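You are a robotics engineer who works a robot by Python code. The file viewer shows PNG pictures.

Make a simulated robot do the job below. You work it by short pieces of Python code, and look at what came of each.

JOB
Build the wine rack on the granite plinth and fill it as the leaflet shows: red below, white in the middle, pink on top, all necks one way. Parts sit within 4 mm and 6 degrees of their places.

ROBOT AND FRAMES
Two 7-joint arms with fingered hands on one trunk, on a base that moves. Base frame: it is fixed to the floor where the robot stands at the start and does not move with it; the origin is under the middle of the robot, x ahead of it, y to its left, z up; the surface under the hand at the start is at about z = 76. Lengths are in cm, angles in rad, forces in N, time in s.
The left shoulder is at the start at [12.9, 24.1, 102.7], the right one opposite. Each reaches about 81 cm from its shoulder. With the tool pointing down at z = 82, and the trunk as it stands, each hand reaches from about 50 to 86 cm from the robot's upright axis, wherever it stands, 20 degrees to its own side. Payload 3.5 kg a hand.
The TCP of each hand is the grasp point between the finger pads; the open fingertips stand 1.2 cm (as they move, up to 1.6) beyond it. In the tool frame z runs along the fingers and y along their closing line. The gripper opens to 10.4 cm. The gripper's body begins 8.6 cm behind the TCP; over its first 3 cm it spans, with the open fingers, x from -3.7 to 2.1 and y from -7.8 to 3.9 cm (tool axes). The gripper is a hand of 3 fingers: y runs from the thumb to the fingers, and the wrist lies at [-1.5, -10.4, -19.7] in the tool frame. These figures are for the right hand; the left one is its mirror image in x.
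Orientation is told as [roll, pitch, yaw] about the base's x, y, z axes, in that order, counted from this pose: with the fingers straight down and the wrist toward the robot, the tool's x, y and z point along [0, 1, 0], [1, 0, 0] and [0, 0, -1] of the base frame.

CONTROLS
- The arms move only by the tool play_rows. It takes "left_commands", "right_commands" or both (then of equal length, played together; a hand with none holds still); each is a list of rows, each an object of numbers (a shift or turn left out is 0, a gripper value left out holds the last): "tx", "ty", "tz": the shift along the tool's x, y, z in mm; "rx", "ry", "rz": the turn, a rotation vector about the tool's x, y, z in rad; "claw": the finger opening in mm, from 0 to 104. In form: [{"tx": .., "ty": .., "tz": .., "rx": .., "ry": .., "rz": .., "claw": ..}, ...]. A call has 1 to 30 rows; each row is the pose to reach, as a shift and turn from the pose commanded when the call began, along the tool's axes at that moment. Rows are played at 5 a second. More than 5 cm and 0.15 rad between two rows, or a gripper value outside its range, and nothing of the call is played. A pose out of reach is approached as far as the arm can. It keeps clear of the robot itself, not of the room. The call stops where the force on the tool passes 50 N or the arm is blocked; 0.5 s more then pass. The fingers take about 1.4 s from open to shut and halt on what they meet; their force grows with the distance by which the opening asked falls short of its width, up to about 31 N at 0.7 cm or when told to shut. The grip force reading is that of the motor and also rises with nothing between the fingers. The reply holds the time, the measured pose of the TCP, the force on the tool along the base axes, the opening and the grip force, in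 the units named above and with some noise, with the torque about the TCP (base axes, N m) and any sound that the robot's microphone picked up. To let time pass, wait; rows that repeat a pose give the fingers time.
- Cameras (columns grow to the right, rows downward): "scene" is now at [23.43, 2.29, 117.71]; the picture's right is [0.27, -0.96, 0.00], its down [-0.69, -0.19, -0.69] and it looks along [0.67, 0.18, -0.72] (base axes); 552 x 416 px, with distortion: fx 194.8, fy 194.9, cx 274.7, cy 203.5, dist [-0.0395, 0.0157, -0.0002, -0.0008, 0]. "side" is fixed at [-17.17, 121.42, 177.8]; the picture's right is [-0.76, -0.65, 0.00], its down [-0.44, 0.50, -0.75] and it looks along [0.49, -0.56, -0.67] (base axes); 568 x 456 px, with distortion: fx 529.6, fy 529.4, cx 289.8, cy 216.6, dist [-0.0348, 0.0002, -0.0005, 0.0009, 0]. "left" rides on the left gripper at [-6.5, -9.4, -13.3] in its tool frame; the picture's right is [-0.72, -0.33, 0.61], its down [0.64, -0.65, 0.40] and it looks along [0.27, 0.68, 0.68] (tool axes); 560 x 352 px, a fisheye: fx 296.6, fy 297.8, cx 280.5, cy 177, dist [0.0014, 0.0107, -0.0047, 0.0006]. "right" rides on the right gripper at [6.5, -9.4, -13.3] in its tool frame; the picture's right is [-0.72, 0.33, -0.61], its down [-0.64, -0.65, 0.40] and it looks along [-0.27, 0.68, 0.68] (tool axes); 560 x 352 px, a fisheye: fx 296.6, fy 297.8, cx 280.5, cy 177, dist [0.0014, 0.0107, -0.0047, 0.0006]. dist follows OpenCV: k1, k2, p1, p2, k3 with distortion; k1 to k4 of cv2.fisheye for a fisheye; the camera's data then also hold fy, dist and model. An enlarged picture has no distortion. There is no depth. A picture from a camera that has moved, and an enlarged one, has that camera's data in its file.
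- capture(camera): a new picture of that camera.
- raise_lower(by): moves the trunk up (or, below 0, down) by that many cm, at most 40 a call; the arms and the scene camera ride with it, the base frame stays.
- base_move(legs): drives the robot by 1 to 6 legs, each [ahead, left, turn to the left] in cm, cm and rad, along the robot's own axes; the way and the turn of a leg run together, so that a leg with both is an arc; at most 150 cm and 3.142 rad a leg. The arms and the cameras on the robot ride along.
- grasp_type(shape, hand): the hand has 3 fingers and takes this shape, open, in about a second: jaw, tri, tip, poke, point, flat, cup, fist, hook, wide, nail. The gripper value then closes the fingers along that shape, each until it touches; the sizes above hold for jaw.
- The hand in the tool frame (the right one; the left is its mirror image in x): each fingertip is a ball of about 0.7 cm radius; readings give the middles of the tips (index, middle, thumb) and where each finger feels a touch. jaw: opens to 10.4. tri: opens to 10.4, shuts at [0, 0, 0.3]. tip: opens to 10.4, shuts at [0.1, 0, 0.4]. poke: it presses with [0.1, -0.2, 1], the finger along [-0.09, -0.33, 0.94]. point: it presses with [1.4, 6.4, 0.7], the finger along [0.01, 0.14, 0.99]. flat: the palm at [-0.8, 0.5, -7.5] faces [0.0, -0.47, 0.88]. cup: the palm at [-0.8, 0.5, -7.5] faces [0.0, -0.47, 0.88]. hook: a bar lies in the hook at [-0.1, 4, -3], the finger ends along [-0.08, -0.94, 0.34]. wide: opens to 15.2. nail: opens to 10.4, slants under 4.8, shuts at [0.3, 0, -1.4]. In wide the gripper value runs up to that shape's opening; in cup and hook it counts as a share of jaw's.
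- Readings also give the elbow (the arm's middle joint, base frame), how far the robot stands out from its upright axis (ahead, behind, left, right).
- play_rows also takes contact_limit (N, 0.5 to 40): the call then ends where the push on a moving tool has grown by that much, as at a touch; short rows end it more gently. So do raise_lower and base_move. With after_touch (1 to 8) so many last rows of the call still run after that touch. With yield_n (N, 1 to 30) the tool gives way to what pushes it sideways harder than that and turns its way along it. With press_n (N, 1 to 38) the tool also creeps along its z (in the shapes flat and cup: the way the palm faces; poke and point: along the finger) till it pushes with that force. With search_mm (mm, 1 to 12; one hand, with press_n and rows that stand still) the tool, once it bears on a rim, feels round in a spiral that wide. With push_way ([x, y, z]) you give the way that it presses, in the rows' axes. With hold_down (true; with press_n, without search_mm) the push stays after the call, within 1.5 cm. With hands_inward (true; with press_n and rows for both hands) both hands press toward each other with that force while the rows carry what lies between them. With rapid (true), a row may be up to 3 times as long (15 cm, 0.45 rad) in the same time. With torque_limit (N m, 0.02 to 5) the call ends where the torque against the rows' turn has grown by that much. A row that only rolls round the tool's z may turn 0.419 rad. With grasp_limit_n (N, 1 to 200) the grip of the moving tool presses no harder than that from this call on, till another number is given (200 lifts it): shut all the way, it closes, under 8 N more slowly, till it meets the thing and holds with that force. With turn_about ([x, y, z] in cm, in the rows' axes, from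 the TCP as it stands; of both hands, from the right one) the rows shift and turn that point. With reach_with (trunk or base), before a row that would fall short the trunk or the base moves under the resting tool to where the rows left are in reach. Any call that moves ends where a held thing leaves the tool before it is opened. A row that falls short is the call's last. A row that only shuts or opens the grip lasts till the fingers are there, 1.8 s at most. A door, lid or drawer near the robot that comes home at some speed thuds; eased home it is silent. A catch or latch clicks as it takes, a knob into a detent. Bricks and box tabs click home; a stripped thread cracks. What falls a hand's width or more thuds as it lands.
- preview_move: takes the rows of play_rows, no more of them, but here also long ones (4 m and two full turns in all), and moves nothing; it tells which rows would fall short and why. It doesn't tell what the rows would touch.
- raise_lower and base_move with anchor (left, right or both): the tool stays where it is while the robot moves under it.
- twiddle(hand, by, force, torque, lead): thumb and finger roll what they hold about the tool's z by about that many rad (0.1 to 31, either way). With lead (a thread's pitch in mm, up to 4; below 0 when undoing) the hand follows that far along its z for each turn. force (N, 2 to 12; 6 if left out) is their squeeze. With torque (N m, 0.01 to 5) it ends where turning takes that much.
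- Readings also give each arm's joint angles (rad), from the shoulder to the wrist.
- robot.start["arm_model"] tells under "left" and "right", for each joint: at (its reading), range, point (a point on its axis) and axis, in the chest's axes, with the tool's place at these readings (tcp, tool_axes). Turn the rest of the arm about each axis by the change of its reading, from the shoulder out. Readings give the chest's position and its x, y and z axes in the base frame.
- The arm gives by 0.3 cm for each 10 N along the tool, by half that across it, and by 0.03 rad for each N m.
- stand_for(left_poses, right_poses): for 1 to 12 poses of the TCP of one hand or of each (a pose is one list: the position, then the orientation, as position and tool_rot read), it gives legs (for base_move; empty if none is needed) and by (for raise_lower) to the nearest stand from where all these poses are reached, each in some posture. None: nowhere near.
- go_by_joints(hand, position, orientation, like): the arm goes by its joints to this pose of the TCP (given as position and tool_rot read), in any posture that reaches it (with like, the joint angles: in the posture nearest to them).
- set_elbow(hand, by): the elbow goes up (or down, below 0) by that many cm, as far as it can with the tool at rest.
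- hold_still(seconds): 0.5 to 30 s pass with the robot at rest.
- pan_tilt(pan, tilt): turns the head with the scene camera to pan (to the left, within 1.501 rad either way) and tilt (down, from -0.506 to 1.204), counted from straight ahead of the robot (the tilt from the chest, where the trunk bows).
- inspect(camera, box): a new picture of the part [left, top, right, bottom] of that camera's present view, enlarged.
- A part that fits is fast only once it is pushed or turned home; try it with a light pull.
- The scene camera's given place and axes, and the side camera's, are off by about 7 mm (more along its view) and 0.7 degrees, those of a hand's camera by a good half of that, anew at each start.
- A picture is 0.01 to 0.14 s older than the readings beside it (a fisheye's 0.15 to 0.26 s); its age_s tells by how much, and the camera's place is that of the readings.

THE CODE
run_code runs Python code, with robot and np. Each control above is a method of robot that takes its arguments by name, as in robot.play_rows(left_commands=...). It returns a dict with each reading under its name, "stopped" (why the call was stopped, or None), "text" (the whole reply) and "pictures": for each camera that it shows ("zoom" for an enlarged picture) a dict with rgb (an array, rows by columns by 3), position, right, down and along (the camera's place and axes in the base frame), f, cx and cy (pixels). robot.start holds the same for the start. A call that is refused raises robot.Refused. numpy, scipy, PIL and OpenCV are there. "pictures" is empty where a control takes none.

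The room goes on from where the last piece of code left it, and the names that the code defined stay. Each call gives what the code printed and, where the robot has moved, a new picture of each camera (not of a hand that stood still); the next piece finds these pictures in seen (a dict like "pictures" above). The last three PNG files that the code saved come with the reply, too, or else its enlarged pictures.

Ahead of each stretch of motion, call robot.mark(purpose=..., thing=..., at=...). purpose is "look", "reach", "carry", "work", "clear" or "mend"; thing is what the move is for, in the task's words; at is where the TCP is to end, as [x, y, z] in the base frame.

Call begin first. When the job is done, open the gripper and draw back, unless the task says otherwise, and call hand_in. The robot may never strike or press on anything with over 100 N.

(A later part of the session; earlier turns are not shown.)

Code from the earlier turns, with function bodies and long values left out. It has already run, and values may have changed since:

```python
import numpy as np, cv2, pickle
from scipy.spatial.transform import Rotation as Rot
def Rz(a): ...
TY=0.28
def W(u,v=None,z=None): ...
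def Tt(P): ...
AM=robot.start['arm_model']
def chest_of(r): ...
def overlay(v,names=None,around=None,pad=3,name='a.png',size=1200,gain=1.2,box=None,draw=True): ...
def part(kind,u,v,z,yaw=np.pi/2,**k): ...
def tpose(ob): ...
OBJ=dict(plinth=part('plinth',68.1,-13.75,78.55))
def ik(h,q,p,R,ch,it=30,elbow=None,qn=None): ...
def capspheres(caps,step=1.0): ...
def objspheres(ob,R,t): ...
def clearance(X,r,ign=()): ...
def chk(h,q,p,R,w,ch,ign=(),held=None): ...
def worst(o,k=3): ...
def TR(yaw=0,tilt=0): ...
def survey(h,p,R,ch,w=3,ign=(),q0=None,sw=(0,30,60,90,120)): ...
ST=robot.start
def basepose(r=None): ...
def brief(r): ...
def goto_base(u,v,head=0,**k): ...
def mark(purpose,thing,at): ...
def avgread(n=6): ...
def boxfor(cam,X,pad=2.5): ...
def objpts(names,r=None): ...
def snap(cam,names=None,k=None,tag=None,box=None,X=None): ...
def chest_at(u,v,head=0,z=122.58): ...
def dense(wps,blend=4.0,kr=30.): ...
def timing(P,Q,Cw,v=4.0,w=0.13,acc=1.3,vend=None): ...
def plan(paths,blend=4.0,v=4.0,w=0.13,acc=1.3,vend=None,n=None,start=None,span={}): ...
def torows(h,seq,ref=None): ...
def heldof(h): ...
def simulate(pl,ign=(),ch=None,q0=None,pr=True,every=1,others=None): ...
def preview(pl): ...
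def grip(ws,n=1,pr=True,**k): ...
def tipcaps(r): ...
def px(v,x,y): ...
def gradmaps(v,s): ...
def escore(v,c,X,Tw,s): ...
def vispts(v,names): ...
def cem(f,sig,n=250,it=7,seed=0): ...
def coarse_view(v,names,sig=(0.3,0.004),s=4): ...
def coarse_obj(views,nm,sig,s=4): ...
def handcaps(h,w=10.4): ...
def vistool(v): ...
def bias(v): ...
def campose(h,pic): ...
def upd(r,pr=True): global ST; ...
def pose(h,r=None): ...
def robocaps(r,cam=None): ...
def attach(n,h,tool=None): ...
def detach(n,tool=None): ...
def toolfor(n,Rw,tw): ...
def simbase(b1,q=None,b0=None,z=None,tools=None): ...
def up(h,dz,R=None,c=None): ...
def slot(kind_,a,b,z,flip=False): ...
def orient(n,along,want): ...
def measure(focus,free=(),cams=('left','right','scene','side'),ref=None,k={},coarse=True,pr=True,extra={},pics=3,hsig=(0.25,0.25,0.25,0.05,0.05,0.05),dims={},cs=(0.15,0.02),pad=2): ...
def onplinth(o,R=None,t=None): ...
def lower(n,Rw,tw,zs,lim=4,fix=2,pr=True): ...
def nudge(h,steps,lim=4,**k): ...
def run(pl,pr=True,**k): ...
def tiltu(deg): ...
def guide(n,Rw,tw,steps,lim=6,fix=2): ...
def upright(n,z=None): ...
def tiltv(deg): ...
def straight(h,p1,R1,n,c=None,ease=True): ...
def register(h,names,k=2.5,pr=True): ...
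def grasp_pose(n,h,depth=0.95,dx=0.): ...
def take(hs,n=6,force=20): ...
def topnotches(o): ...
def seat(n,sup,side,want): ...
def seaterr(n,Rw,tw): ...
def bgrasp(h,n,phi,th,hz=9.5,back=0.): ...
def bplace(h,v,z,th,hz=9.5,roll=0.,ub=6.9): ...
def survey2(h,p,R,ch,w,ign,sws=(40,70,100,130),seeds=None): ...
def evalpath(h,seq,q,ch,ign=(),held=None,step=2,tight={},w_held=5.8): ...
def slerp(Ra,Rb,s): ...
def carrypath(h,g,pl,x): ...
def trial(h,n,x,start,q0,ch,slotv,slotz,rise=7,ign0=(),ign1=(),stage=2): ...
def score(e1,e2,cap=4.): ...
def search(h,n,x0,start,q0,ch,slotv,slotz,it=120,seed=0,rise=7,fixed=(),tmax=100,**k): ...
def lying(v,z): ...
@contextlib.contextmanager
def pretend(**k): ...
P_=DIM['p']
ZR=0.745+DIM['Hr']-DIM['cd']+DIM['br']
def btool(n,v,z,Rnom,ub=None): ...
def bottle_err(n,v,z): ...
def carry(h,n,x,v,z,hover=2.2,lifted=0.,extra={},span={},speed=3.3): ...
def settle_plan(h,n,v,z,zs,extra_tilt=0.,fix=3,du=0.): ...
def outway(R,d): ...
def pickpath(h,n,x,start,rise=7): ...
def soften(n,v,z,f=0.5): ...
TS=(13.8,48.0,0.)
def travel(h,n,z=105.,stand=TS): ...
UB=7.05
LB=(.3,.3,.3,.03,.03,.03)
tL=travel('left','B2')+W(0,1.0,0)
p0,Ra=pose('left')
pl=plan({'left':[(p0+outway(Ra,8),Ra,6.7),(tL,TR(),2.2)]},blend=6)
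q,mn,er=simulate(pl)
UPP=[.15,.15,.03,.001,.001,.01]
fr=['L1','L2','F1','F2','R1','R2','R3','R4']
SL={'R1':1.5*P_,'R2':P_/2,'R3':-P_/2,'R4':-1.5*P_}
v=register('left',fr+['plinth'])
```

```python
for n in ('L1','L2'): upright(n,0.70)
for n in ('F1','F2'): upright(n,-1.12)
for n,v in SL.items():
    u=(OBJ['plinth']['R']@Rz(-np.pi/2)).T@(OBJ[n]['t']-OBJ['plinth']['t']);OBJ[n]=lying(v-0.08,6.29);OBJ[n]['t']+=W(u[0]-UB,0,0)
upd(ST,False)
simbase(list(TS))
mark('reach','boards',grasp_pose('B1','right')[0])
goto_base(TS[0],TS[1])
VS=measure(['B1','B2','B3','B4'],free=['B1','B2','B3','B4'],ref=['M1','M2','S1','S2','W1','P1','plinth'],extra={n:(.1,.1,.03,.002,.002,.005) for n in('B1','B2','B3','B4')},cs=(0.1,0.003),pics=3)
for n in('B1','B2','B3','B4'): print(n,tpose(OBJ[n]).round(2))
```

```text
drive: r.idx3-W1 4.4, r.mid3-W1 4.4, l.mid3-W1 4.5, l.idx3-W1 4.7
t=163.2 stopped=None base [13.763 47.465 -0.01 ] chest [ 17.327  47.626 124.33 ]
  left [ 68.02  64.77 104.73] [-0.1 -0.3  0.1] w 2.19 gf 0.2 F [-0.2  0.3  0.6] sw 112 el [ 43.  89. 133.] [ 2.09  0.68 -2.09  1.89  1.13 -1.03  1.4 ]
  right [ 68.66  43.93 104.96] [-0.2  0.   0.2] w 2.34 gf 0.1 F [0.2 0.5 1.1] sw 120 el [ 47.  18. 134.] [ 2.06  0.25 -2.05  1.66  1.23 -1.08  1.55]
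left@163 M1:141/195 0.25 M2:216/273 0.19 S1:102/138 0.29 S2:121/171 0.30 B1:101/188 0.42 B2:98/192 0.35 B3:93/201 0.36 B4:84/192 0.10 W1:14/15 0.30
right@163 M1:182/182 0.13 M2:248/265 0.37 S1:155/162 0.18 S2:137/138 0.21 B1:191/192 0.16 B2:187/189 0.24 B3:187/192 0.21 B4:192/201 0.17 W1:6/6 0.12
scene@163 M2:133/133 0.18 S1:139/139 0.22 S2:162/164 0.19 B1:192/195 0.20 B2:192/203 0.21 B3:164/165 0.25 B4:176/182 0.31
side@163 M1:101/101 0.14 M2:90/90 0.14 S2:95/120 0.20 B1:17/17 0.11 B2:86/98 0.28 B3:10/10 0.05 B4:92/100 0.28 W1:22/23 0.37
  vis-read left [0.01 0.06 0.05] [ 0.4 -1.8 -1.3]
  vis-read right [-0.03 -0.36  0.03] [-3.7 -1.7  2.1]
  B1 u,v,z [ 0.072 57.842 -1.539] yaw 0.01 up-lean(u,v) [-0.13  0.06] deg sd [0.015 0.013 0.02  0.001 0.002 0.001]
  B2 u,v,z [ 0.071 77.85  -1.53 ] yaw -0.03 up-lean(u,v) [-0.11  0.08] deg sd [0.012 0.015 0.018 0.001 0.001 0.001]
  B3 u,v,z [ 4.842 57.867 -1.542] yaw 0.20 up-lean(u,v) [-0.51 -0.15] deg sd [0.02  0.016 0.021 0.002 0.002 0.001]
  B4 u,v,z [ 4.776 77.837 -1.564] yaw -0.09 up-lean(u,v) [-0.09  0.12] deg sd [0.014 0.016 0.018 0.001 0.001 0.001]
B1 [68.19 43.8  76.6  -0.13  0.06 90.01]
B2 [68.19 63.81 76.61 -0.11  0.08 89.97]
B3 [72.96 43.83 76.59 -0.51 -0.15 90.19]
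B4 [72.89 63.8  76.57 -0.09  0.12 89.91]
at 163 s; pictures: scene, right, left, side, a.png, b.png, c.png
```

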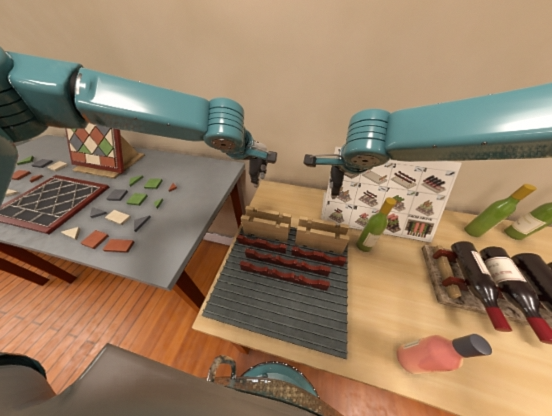

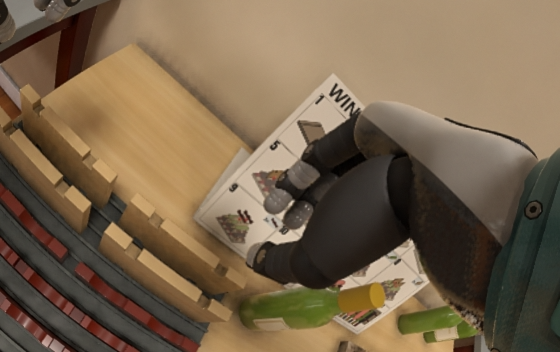

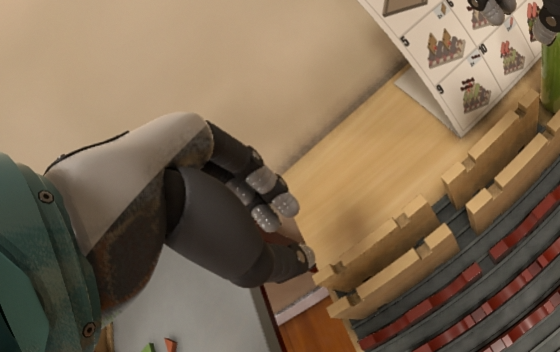

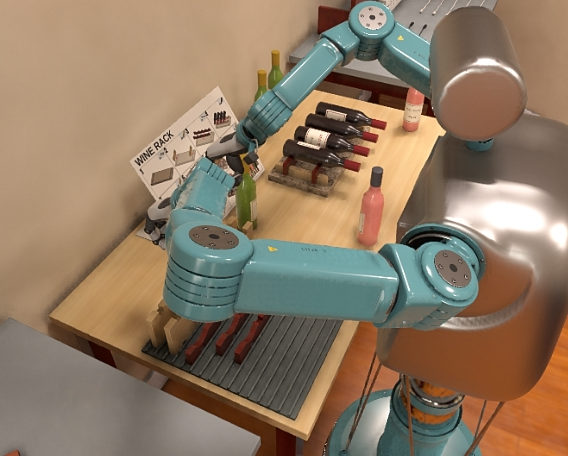

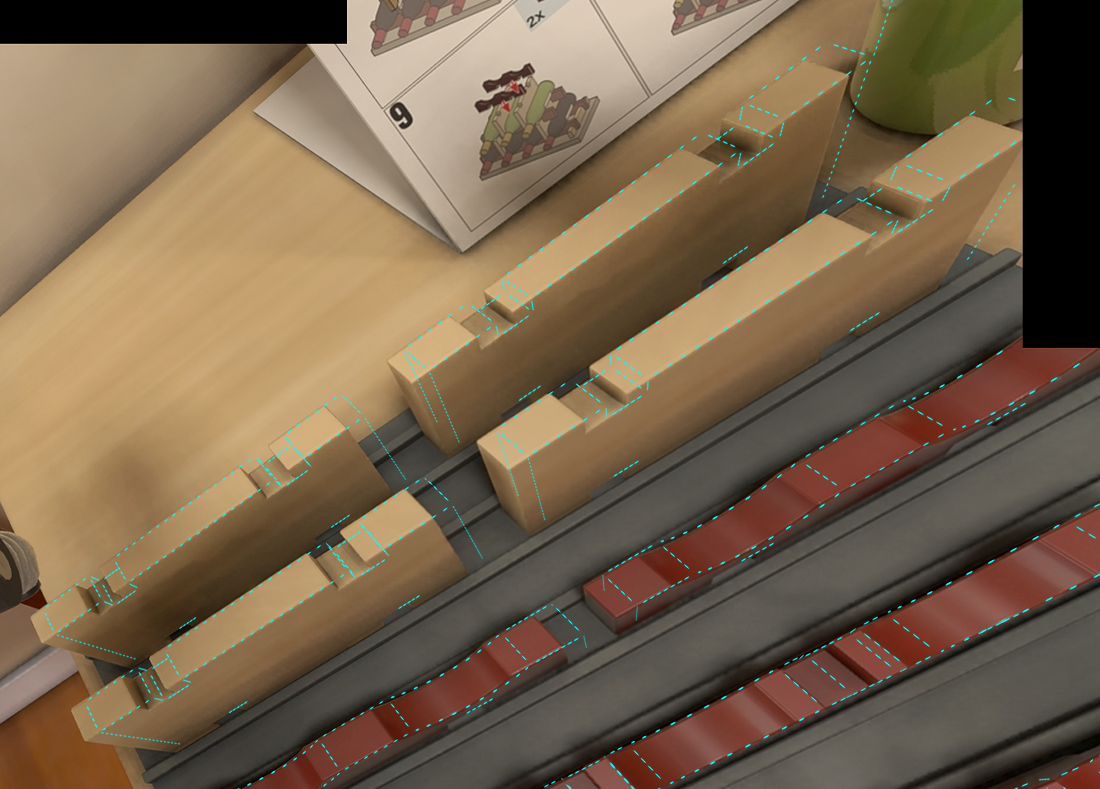

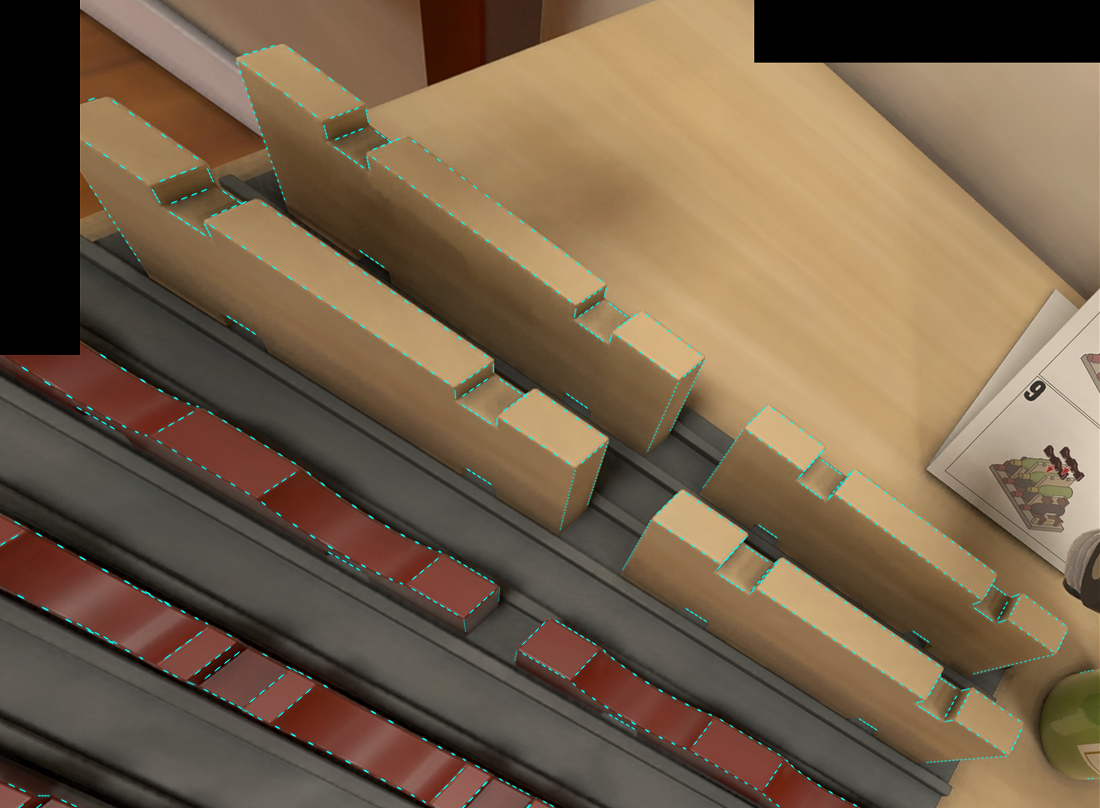

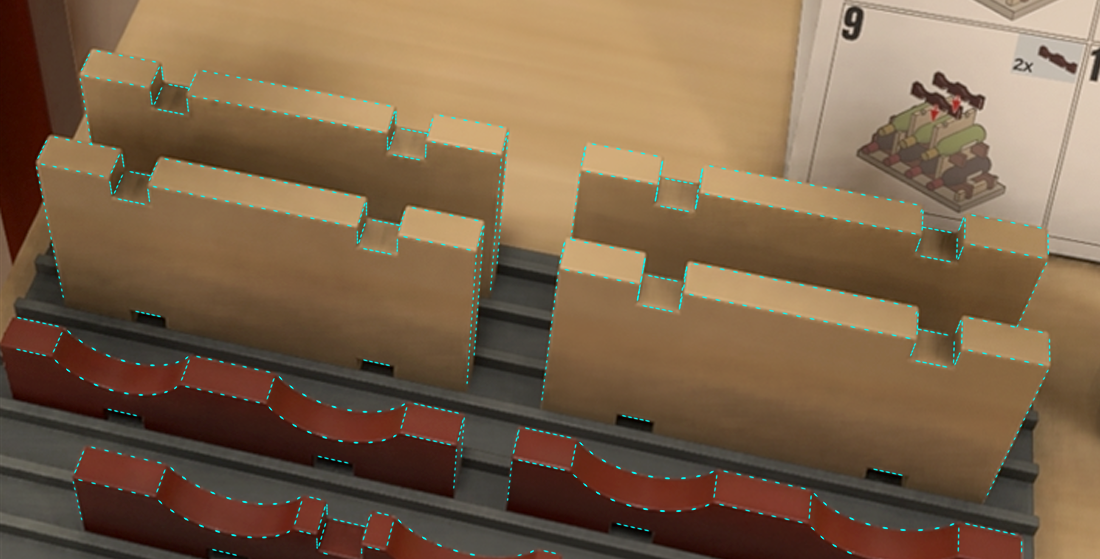

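```python
for n in('B1','B2','B3','B4'):
    o=OBJ[n];o['R']=Rz(TY+np.pi/2);o['t'][2]=76.62
OBJ['B3']['t']=W(72.9,43.82,76.62)
upd(ST,False)
gR=grasp_pose('B1','right',depth=1.05,dx=-0.4);gL=grasp_pose('B2','left',depth=1.05,dx=0.4)
pl=plan({'right':[(gR[0]+[0,0,2.8],gR[1],2.2)],'left':[(gL[0]+[0,0,2.8],gL[1],2.2)]},vend=0.5)
q,mn,er=simulate(pl);preview(pl)
mark('reach','boards',gR[0])
r=run(pl)
vR=register('right',['B1','B3','B2']);vL=register('left',['B2','B4','B1'])
overlay(vR,around=['B1'],name='a.png');overlay(vL,around=['B2'],name='b.png')
print(Tt(pose('right')[0]-gR[0]),Tt(pose('left')[0]-gL[0]),ST['right_fingertips'],ST['left_fingertips'])
```

```text
rows 10 | r.th3-B1 0.9@9, l.th3-B2 0.9@9, r.idx3-B3 1.8@9, l.idx3-B4 1.9@9, r.mid3-B3 2.1@8, l-r 2.6@9, l.mid3-B4 5.1@5, l.th3-S2 6.3@9, r.th3-S1 6.4@9
   right ikerr 0.01 end [ 1.72  0.17 -2.21  1.54  0.85 -0.94  1.81] sw 120 margin [0.92 0.57 0.36 0.85 1.65 0.94 1.19] maxstep 0.07
   left ikerr 0.00 end [ 1.71  0.57 -2.18  1.73  0.7  -0.89  1.67] sw 115 margin [0.9  0.97 0.39 0.61 1.76 0.99 1.33] maxstep 0.08
preview: every row is in reach
left fingertips at the last pose, as now bent (base frame): [[49.8, 80.2, 87.9], [49.3, 81.8, 87.9], [46.0, 79.7, 88.0]]
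right fingertips at the last pose, as now bent (base frame): [[55.1, 61.6, 87.7], [55.5, 60.0, 87.7], [51.7, 60.0, 87.8]]
t=166.1 stopped=None base [13.769 47.484 -0.002] chest [ 17.083  47.395 124.38 ]
  left [68.04 63.97 88.31] [-0.   0.1  0.1] w 2.19 gf 0.1 F [-0.3 -0.1  0.5] sw 114 el [ 46.  86. 123.] [ 1.7   0.57 -2.16  1.73  0.71 -0.89  1.65]
  right [68.15 43.44 88.04] [-0.   0.   0.3] w 2.34 gf 0.1 F [-0.7  0.6  0.3] sw 112 el [ 49.  19. 122.] [ 1.64  0.22 -2.09  1.53  0.8  -1.01  1.72]
   miss right [-0.04 -0.06 -0.09] [-0.7  0.6  4.8]
   miss left [-0.06 -0.14  0.18] [-0.7  2.5  2.6]
right@166 M1:18/18 0.50 M2:186/202 0.28 S1:151/151 0.19 S2:105/105 0.21 B1:134/134 0.15 B2:124/124 0.24 B3:84/84 0.23 B4:111/113 0.19 W1:15/15 0.43
  vis-read right [ 0.07 -0.06  0.11] [-3.  -0.5  1.4]
left@166 M1:42/42 0.09 M2:203/219 0.25 S1:113/113 0.21 S2:160/160 0.20 B1:126/126 0.18 B2:128/128 0.20 B3:112/119 0.25 B4:80/80 0.24 W1:6/6 0.31
  vis-read left [ 0.07 -0.01 -0.04] [0.5 2.6 0. ]
[ 0.028 -0.129  2.823] [ 0.003 -0.15   2.942] [[0.59, 1.74, 0.39], [-1.11, 1.87, 0.35], [0.02, -1.91, 0.37]] [[-0.62, 1.86, 0.43], [1.08, 1.75, 0.4], [0.04, -1.86, 0.35]]
at 166 s; pictures: scene, right, left, side, a.png, b.png
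```

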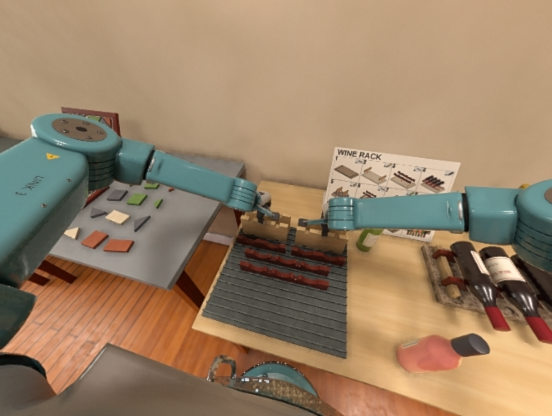

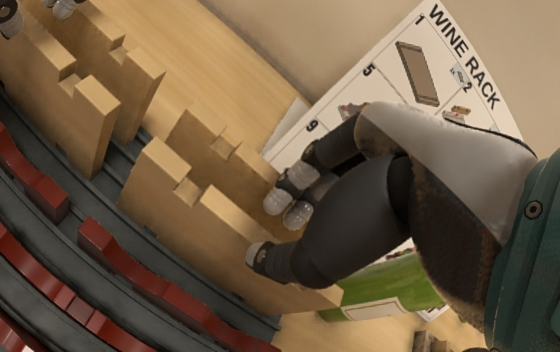

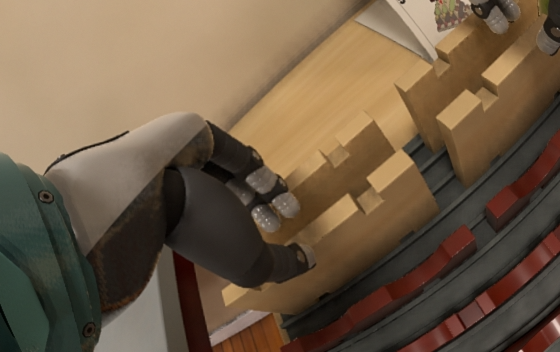

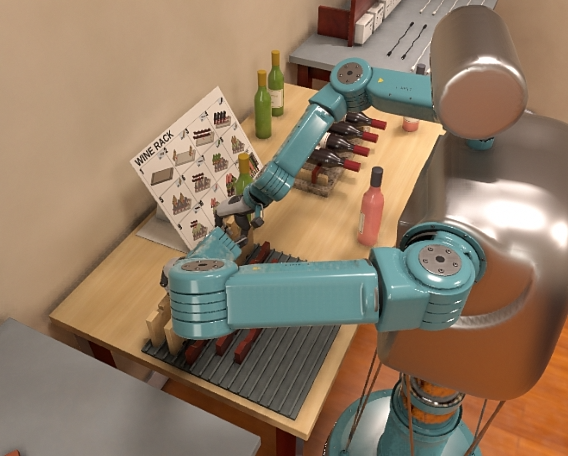

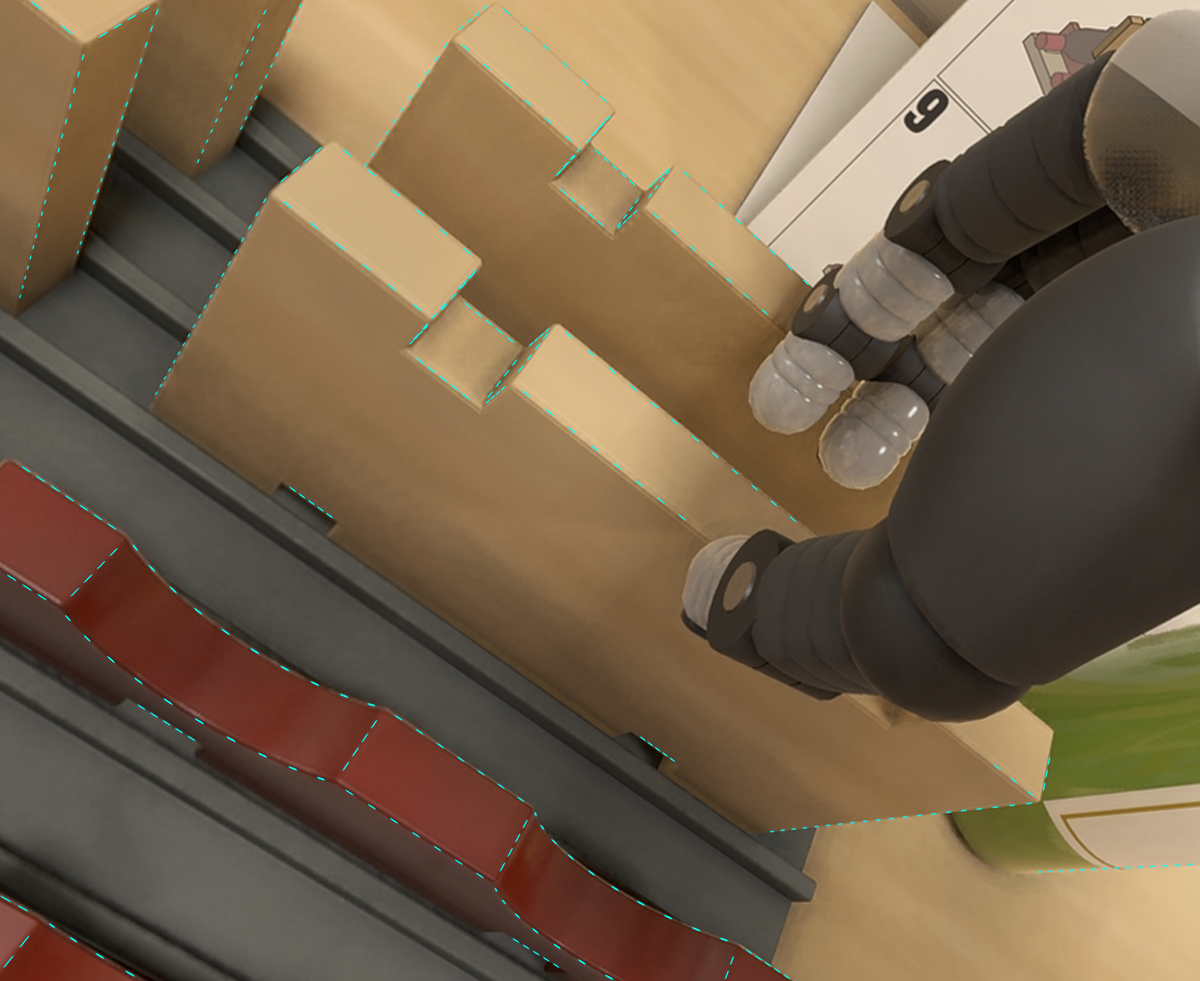

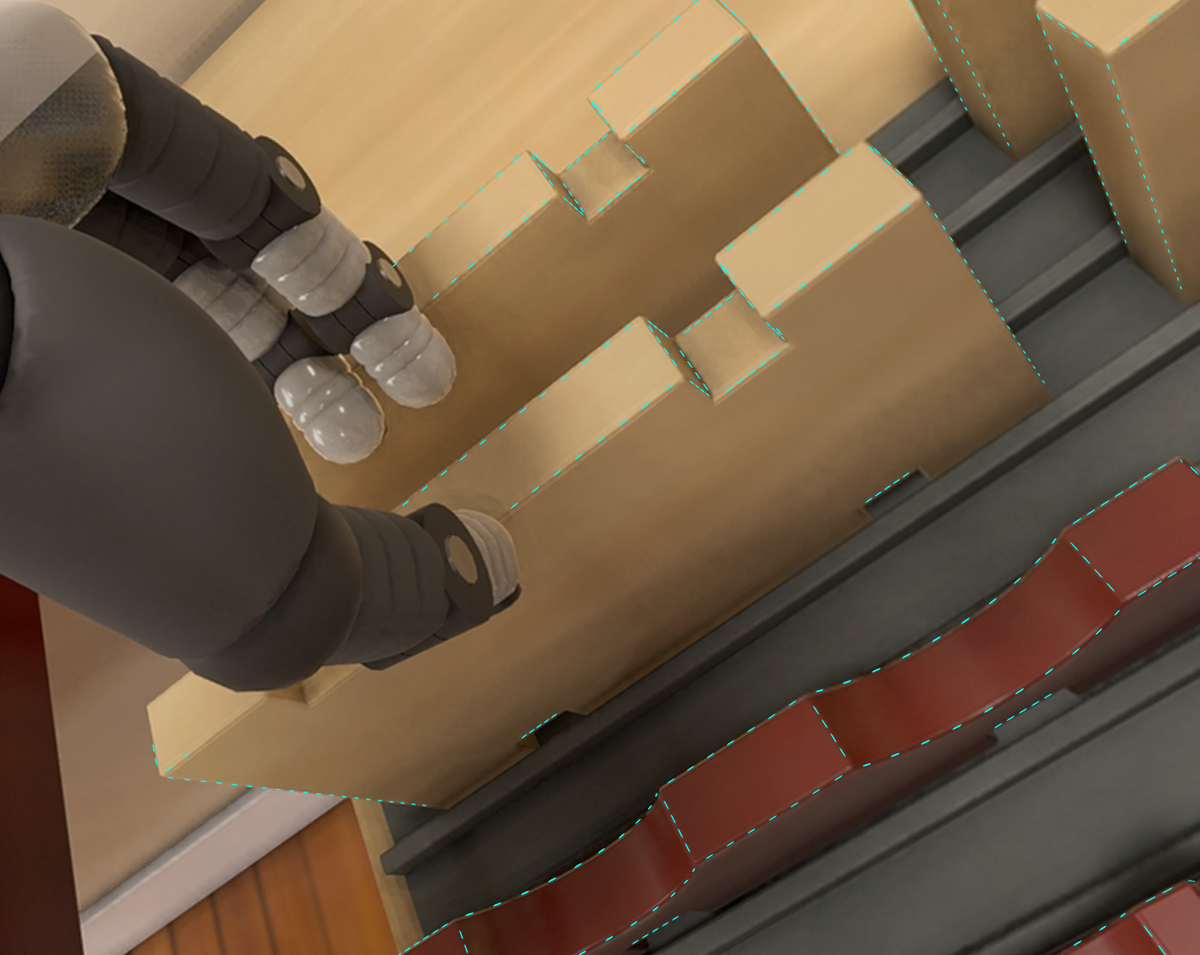

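```python
gR=(gR[0]+W(-0.05,0,0),gR[1])
ok=take({'right':('B1',gR),'left':('B2',gL)},n=7)
print(ok,Tt(pose('right')[0]-gR[0]),Tt(pose('left')[0]-gL[0]))
if ok:
    VS=measure(['B1','B2','B3','B4'],free=['B3','B4'],extra={n:(.1,.1,.03,.01,.01,.005) for n in('B3','B4')},cams=('left','right','scene'),pics=0)
```

```text
t=167.9 stopped=None base [13.769 47.484 -0.002] chest [ 17.197  47.32  124.25 ]
  left [68.02 64.12 85.35] [ 0.1 -0.4 -0. ] w 2.2 gf 0.0 F [-0.3 -0.6  0.2] sw 115 el [ 46.  85. 121.] [ 1.63  0.55 -2.17  1.67  0.63 -0.86  1.7 ]
  right [68.1  43.36 85.36] [ 0.3  0.1 -0.2] w 2.34 gf 0.1 F [ 0.9 -0.8  0.2] sw 107 el [ 49.  19. 119.] [ 1.54  0.22 -2.04  1.47  0.73 -1.02  1.7 ]
   miss right [-0.04 -0.14  0.04] [ 5.6  2.1 -3. ]
   miss left [-0.08  0.01  0.03] [ 1.9 -6.4 -0.4]
   right w 1.04 gf 20.4 F [0.6 0.2 0.8] [[0.49, 0.74, 0.37], [-1.26, 0.71, 0.34], [0.07, -0.82, 0.19]]
   left w 1.04 gf 20.1 F [ 0.1 -0.  -1. ] [[-0.53, 0.84, 0.32], [1.05, 0.79, 0.29], [0.03, -0.68, 0.35]]
True [-0.037 -0.133  0.006] [-0.107  0.055 -0.006]
left@169 M1:18/18 0.06 M2:147/163 0.14 S1:95/95 0.24 S2:159/159 0.17 B1:161/175 0.14 B2:185/185 0.16 B3:103/106 0.11 B4:77/77 0.15
right@169 M1:4/4 0.02 M2:131/147 0.19 S1:146/146 0.18 S2:95/95 0.16 B1:172/188 0.13 B2:173/175 0.21 B3:81/81 0.14 B4:105/105 0.13 W1:17/17 0.48
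scene@169 M2:138/138 0.21 S1:138/138 0.25 S2:162/164 0.19 B1:89/95 0.81 B2:114/129 0.54 B3:56/56 0.57 B4:84/97 0.36
  vis-read left [ 0.1   0.09 -0.08] [ 0.6 -0.9  2.2]
  vis-read right [ 0.04  0.1  -0.05] [-0.9 -0.9  0.6]
  B3 u,v,z [ 4.968 57.792 -1.448] yaw 0.12 up-lean(u,v) [-1.13  0.19] deg sd [0.049 0.021 0.021 0.002 0.005 0.003]
  B4 u,v,z [ 4.954 77.882 -1.46 ] yaw -0.11 up-lean(u,v) [-0.76 -0.23] deg sd [0.045 0.029 0.021 0.003 0.005 0.003]
  B1 u,v,z [ 0.098 57.771 -1.424] yaw -0.13 up-lean(u,v) [-1.02  0.27] deg sd [0.01  0.011 0.02  0.001 0.001 0.001]
  B2 u,v,z [ 0.089 77.879 -1.475] yaw 0.17 up-lean(u,v) [ 0.05 -0.1 ] deg sd [0.009 0.011 0.02  0.001 0.001 0.001]
  in-hand change B1 [-0.16 -0.02 -0.15] [-0.97 -0.21  0.15]
  in-hand change B2 [-0.07 -0.09 -0.12] [ 0.11  0.06 -0.04]
at 169 s; pictures: scene, right, left, side, 1174_zoom.png, 1176_zoom.png, 1177_zoom.png
```

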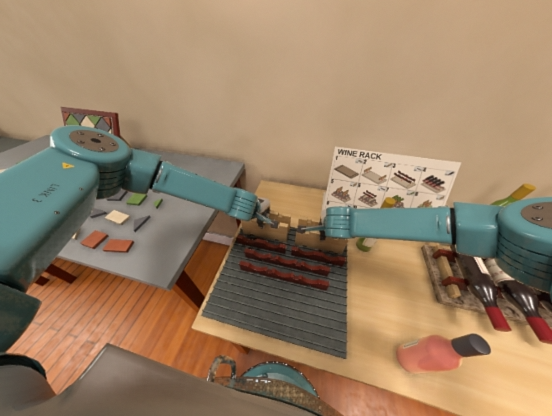

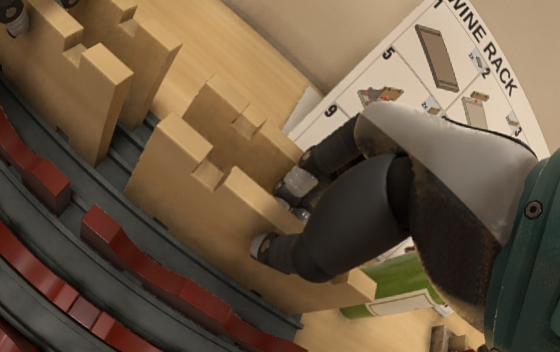

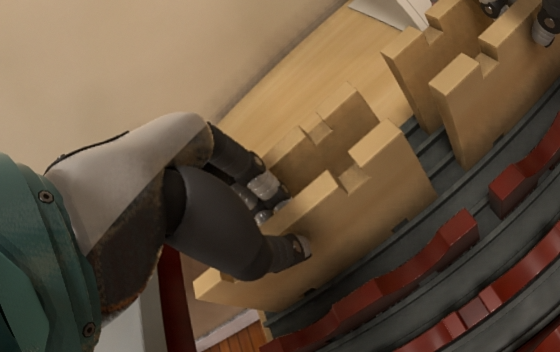

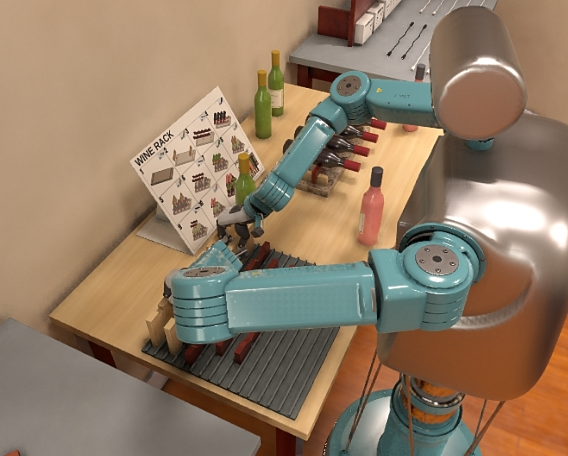

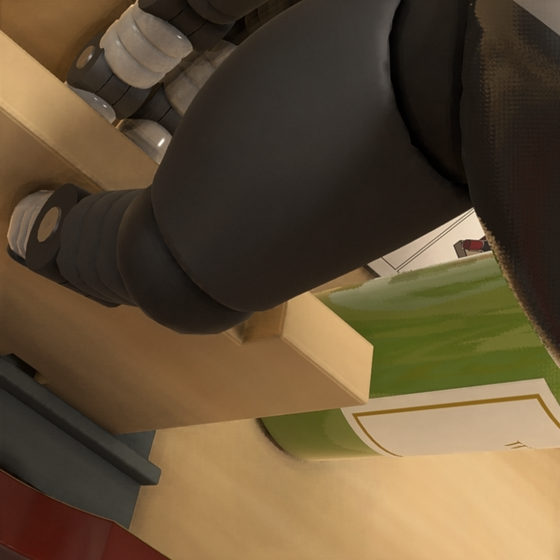

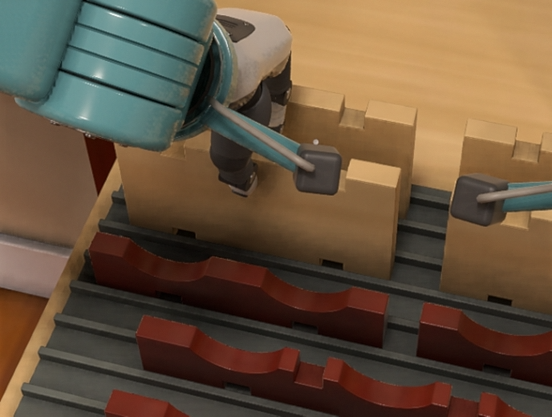

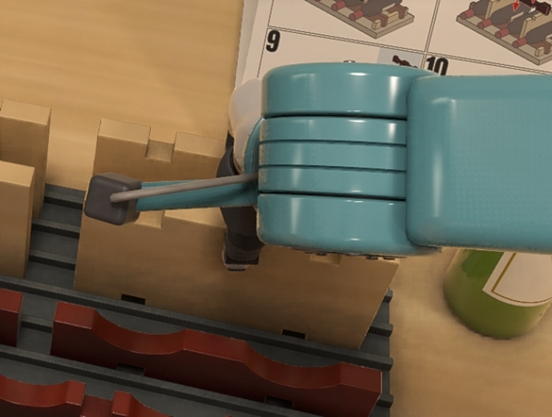

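```python
OBJ['B3']=part('board',72.9,43.82,76.62);OBJ['B4']=part('board',72.9,63.82,76.62)
PS=(13.8,-14.0,0.)
sR=seat('B1',['L1','L2'],-1,TR(90));sL=seat('B2',['L1','L2'],+1,TR(-90))
print(onplinth(OBJ['B1'],*sR),onplinth(OBJ['B2'],*sL))
hR=toolfor('B1',sR[0],sR[1]+[0,0,8.2]);hL=toolfor('B2',sL[0],sL[1]+[0,0,8.2]);print(Tt(hR[0]),Tt(hL[0]))
b=basepose();pR,RR=pose('right');pL,RL=pose('left')
def rel(u,v,z): b=basepose();return W(u-PS[0]+b[0],v-PS[1]+b[1],z)
pl=plan({'right':[(pR+[0,0,5],RR),(rel(61,-23,101),TR(40))],'left':[(pL+[0,0,5],RL),(rel(61,-1,101),TR(-40))]},blend=4,v=3.5,w=0.11)
q,mn,er=simulate(pl);preview(pl)
ch2,tl=simbase(list(PS),q)
pl2=plan({'right':[hR],'left':[hL]},start=tl,v=3,w=0.11,vend=0.4);q2,_,_=simulate(pl2,ch=ch2,q0=q)
pl3=plan({'right':[toolfor('B1',*sR)],'left':[toolfor('B2',*sL)]},start={h:pl2[h][-1] for h in pl2});simulate(pl3,ch=ch2,q0=q2);
```

```text
u,v,z [ 0.012 -8.594  2.393] yaw 0.03 up-lean(u,v) [0. 0.] deg u,v,z [-0.014  8.429  2.393] yaw 0.03 up-lean(u,v) [0. 0.] deg
[ 68.433 -22.553  97.295] [68.532 -5.493 97.307]
rows 10 | l.load-tray 0.2@0, r.load-tray 0.2@0, r.idx2-B3 1.1@0, l.idx2-B4 1.2@0, l.load-table 1.5@0, r.load-table 1.5@0, r.idx3-B3 2.4@1, l.idx3-B4 2.4@1, l-r 2.8@0
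   right ikerr 0.01 end [ 2.    0.66 -2.09  2.02  1.15 -0.69  0.9 ] sw 112 margin [0.97 0.62 0.48 0.49 1.72 0.95 1.3 ] maxstep 0.14
   left ikerr 0.01 end [ 2.17  0.73 -2.31  2.06  1.2  -0.54  0.85] sw 119 margin [0.8  0.97 0.26 0.46 1.67 1.12 1.31] maxstep 0.14
preview: every row is in reach
left fingertips at the last pose, as now bent (base frame): [[42.9, 73.9, 100.7], [43.6, 75.4, 100.7], [40.9, 75.3, 100.8]]
right fingertips at the last pose, as now bent (base frame): [[48.0, 55.1, 100.6], [49.4, 54.1, 100.7], [47.1, 52.8, 100.8]]
drive: r.load-W1 5.0, l.load-W1 5.2, l.load-R1 5.3, r.load-R3 5.3
rows 13 | l.load-R1 2.4@8, r.load-R3 2.7@9, r.load-R4 2.7@8, l.load-R2 2.7@12, l.load-L1 5.8@12, l.load-L2 5.8@12, r.load-L2 5.8@12, r.load-L1 5.8@12, l-r 7.6@0
   right ikerr 0.01 end [ 1.63  0.44 -1.76  1.16  2.18 -1.01 -1.06] sw 98 margin [0.97 0.84 0.44 0.51 0.68 1.   1.94] maxstep 0.30
   left ikerr 0.01 end [ 1.66  0.45 -1.82  1.17  2.26 -0.96 -1.11] sw 101 margin [0.8  0.85 0.22 0.48 0.61 1.04 1.89] maxstep 0.33
rows 5 | l.load-L1 0.0@4, l.load-L2 0.0@4, r.load-L1 0.0@4, r.load-L2 0.0@4, l.load-R2 0.7@2, r.load-R4 0.7@2, r.load-R3 0.7@2, l.load-R1 0.7@2, l.th3-R1 1.3@4
   right ikerr 0.01 end [ 1.47  0.38 -1.76  1.03  2.17 -0.93 -1.2 ] sw 98 margin [1.35 0.78 0.8  0.99 0.69 1.01 1.8 ] maxstep 0.05
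   left ikerr 0.01 end [ 1.49  0.39 -1.82  1.03  2.25 -0.9  -1.25] sw 101 margin [1.33 0.79 0.74 1.   0.61 1.05 1.75] maxstep 0.06
at 169 s; pictures: scene, side
```

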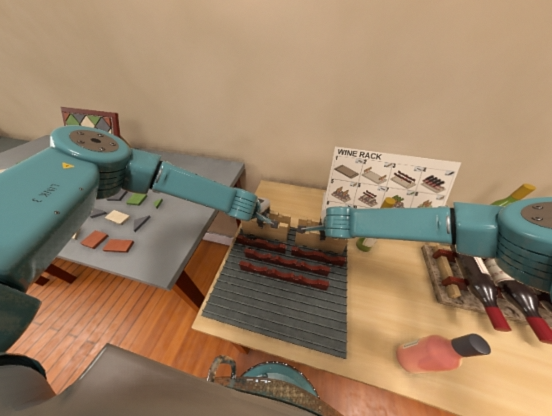

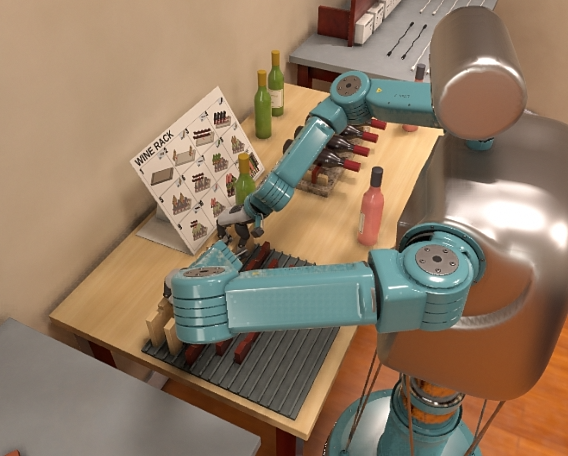

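```python
def jtrace(pl,h,q0,ch):
    q=np.array(q0);out=[]
    for p,R,c in pl[h]:
        q,e=ik(h,q,p,R,ch);out.append(q)
    return np.array(out)
print(np.array(AM['right']['range']).round(2).tolist())
print(jtrace(pl,'right',ST['right_joint angles'],chest_of(ST)).round(2))
print(jtrace(pl2,'right',q['right'],ch2).round(2))
print(Tt(tl['right'][0]),np.degrees(Rot.from_matrix(TR().T@tl['right'][1]).as_rotvec()),np.degrees(Rot.from_matrix(TR().T@hR[1]).as_rotvec()))
```

```text
[[-1.15, 2.97], [-0.4, 2.57], [-2.57, 2.57], [0.03, 2.51], [-2.86, 2.86], [-2.01, 2.01], [-3.0, 3.0]]
[[ 1.56  0.22 -2.04  1.49  0.74 -1.03  1.7 ]
 [ 1.6   0.24 -2.02  1.54  0.78 -1.05  1.68]
 [ 1.67  0.3  -2.01  1.64  0.82 -1.05  1.63]
 [ 1.72  0.37 -2.02  1.73  0.83 -1.    1.54]
 [ 1.77  0.44 -2.02  1.82  0.85 -0.94  1.45]
 [ 1.83  0.5  -2.03  1.89  0.89 -0.88  1.33]
 [ 1.88  0.56 -2.05  1.94  0.96 -0.81  1.2 ]
 [ 1.94  0.61 -2.07  1.99  1.04 -0.75  1.06]
 [ 1.98  0.64 -2.08  2.01  1.11 -0.71  0.95]
 [ 2.    0.66 -2.09  2.02  1.15 -0.69  0.9 ]]
[[ 2.    0.65 -2.09  2.    1.18 -0.67  0.84]
 [ 2.    0.64 -2.11  1.95  1.27 -0.61  0.69]
 [ 1.99  0.63 -2.13  1.87  1.45 -0.54  0.43]
 [ 1.95  0.62 -2.1   1.79  1.65 -0.54  0.13]
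 [ 1.88  0.61 -2.03  1.7   1.81 -0.58 -0.15]
 [ 1.81  0.6  -1.96  1.6   1.93 -0.66 -0.39]
 [ 1.75  0.58 -1.89  1.5   2.01 -0.74 -0.58]
 [ 1.71  0.55 -1.85  1.42  2.07 -0.81 -0.73]
 [ 1.68  0.52 -1.81  1.34  2.11 -0.87 -0.85]
 [ 1.66  0.49 -1.79  1.27  2.14 -0.93 -0.93]
 [ 1.64  0.47 -1.77  1.22  2.16 -0.97 -1.  ]
 [ 1.63  0.45 -1.76  1.18  2.17 -1.   -1.04]
 [ 1.63  0.44 -1.76  1.16  2.18 -1.01 -1.06]]
[ 61.155 -22.66  101.229] [ -0.288  -0.105 -40.239] [  1.282  -0.407 -90.027]
at 169 s; pictures: none, as the robot has not moved
```

```python
mark('carry','boards',toolfor('B1',*sR)[0])
r=run(pl)
print(ST['right_touch'],ST['left_touch'])
simbase(list(PS))
goto_base(PS[0],PS[1])
VS=measure(['B1','B2'],cs=(0.3,0.04),hsig=(.4,.4,.3,.06,.06,.06),pics=3)
```

```text
t=171.7 stopped=None base [13.772 47.494 -0.002] chest [ 17.224  47.344 124.24 ]
  left [ 61.08  60.5  101.13] [  0.   -0.1 -40.2] w 1.04 gf 20.3 F [-0.8  0.2 -0.3] sw 112 el [ 41.  91. 131.] [ 2.05  0.79 -2.15  2.05  1.21 -0.65  0.77]
  right [ 60.81  38.34 100.96] [ 0.2 -0.2 39.9] w 0.95 gf 19.6 F [-0.7  0.2 -1.7] sw 111 el [ 43.   6. 131.] [ 1.99  0.67 -2.07  2.03  1.13 -0.7   0.9 ]
   miss right [-0.16 -0.14 -0.04] [ 5.  -1.1 -1.9]
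   miss left [0.12 0.01 0.13] [-0.5 -0.8 -2.6]
[[0.51, 0.7, 0.31], [-1.22, 0.66, 0.32], [0.04, -0.76, 0.31]] [[-0.56, 0.88, 0.41], [1.18, 0.83, 0.29], [0.0, -0.71, 0.28]]
drive: r.load-W1 5.1, l.load-W1 5.2, r.load-R3 5.3, r.load-R1 5.3
t=175.0 stopped=None base [ 13.06  -14.577  -0.005] chest [ 17.13  -14.426 124.23 ]
  left [ 60.9   -1.13 101.02] [ -0.    0.  -40.1] w 1.04 gf 20.0 F [-0.2  0.7 -1.6] sw 112 el [ 41.  30. 131.] [ 2.05  0.79 -2.15  2.05  1.21 -0.65  0.77]
  right [ 60.75 -23.33 101.08] [ 0.2 -0.3 39.8] w 0.94 gf 20.2 F [-0.6 -0.4 -1.8] sw 111 el [ 43. -55. 130.] [ 1.99  0.67 -2.07  2.03  1.13 -0.71  0.9 ]
left@175 plinth:118/129 0.25 F2:57/60 0.25 L1:61/66 0.24 L2:45/49 0.43 B1:174/178 0.59 B2:51/193 0.38 W2:84/84 0.21 W3:134/138 0.37 R1:82/87 0.15 R2:85/87 0.27 R3:114/116 0.26 R4:117/121 0.38
right@175 plinth:83/88 0.24 F1:62/62 0.33 L1:98/100 0.26 L2:56/61 0.48 B1:181/183 0.16 B2:177/178 0.18 B3:32/35 0.35 R1:128/131 0.16 R2:64/65 0.28 R3:73/76 0.31 R4:97/98 0.15
scene@175 plinth:101/102 0.32 F1:21/21 0.27 F2:42/42 0.45 L1:114/117 0.23 L2:65/70 0.35 B1:42/183 0.57 B2:181/188 0.37 W2:63/63 0.30 W3:11/12 0.57 R1:52/55 0.57 R2:64/74 0.43 R3:39/45 0.49 R4:28/29 0.63
side@175 plinth:31/31 0.38 F1:5/6 0.15 B1:19/71 0.75 B2:242/246 0.19 R1:20/20 0.77 R2:39/41 0.27 R3:63/64 0.30 R4:28/28 0.26
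  vis-read left [0.07 0.51 0.06] [ 3.1 -1.7 -0.5]
  vis-read right [ 0.07  0.38 -0.19] [2.3 2.3 1.2]
  B1 u,v,z [-7.56  -8.821 14.028] yaw 40.44 up-lean(u,v) [0.68 0.52] deg sd [0.012 0.011 0.016 0.001 0.001 0.001]
  B2 u,v,z [-7.504 12.686 14.459] yaw -39.80 up-lean(u,v) [ 0.8  -0.97] deg sd [0.01  0.014 0.012 0.001 0.001 0.001]
  in-hand change B1 [-0.04 -0.27  0.16] [ 2.22  0.21 -0.53]
  in-hand change B2 [-0.38  0.17 -0.09] [ 0.72  0.11 -0.3 ]
at 175 s; pictures: scene, right, left, side, a.png, b.png, c.png
```

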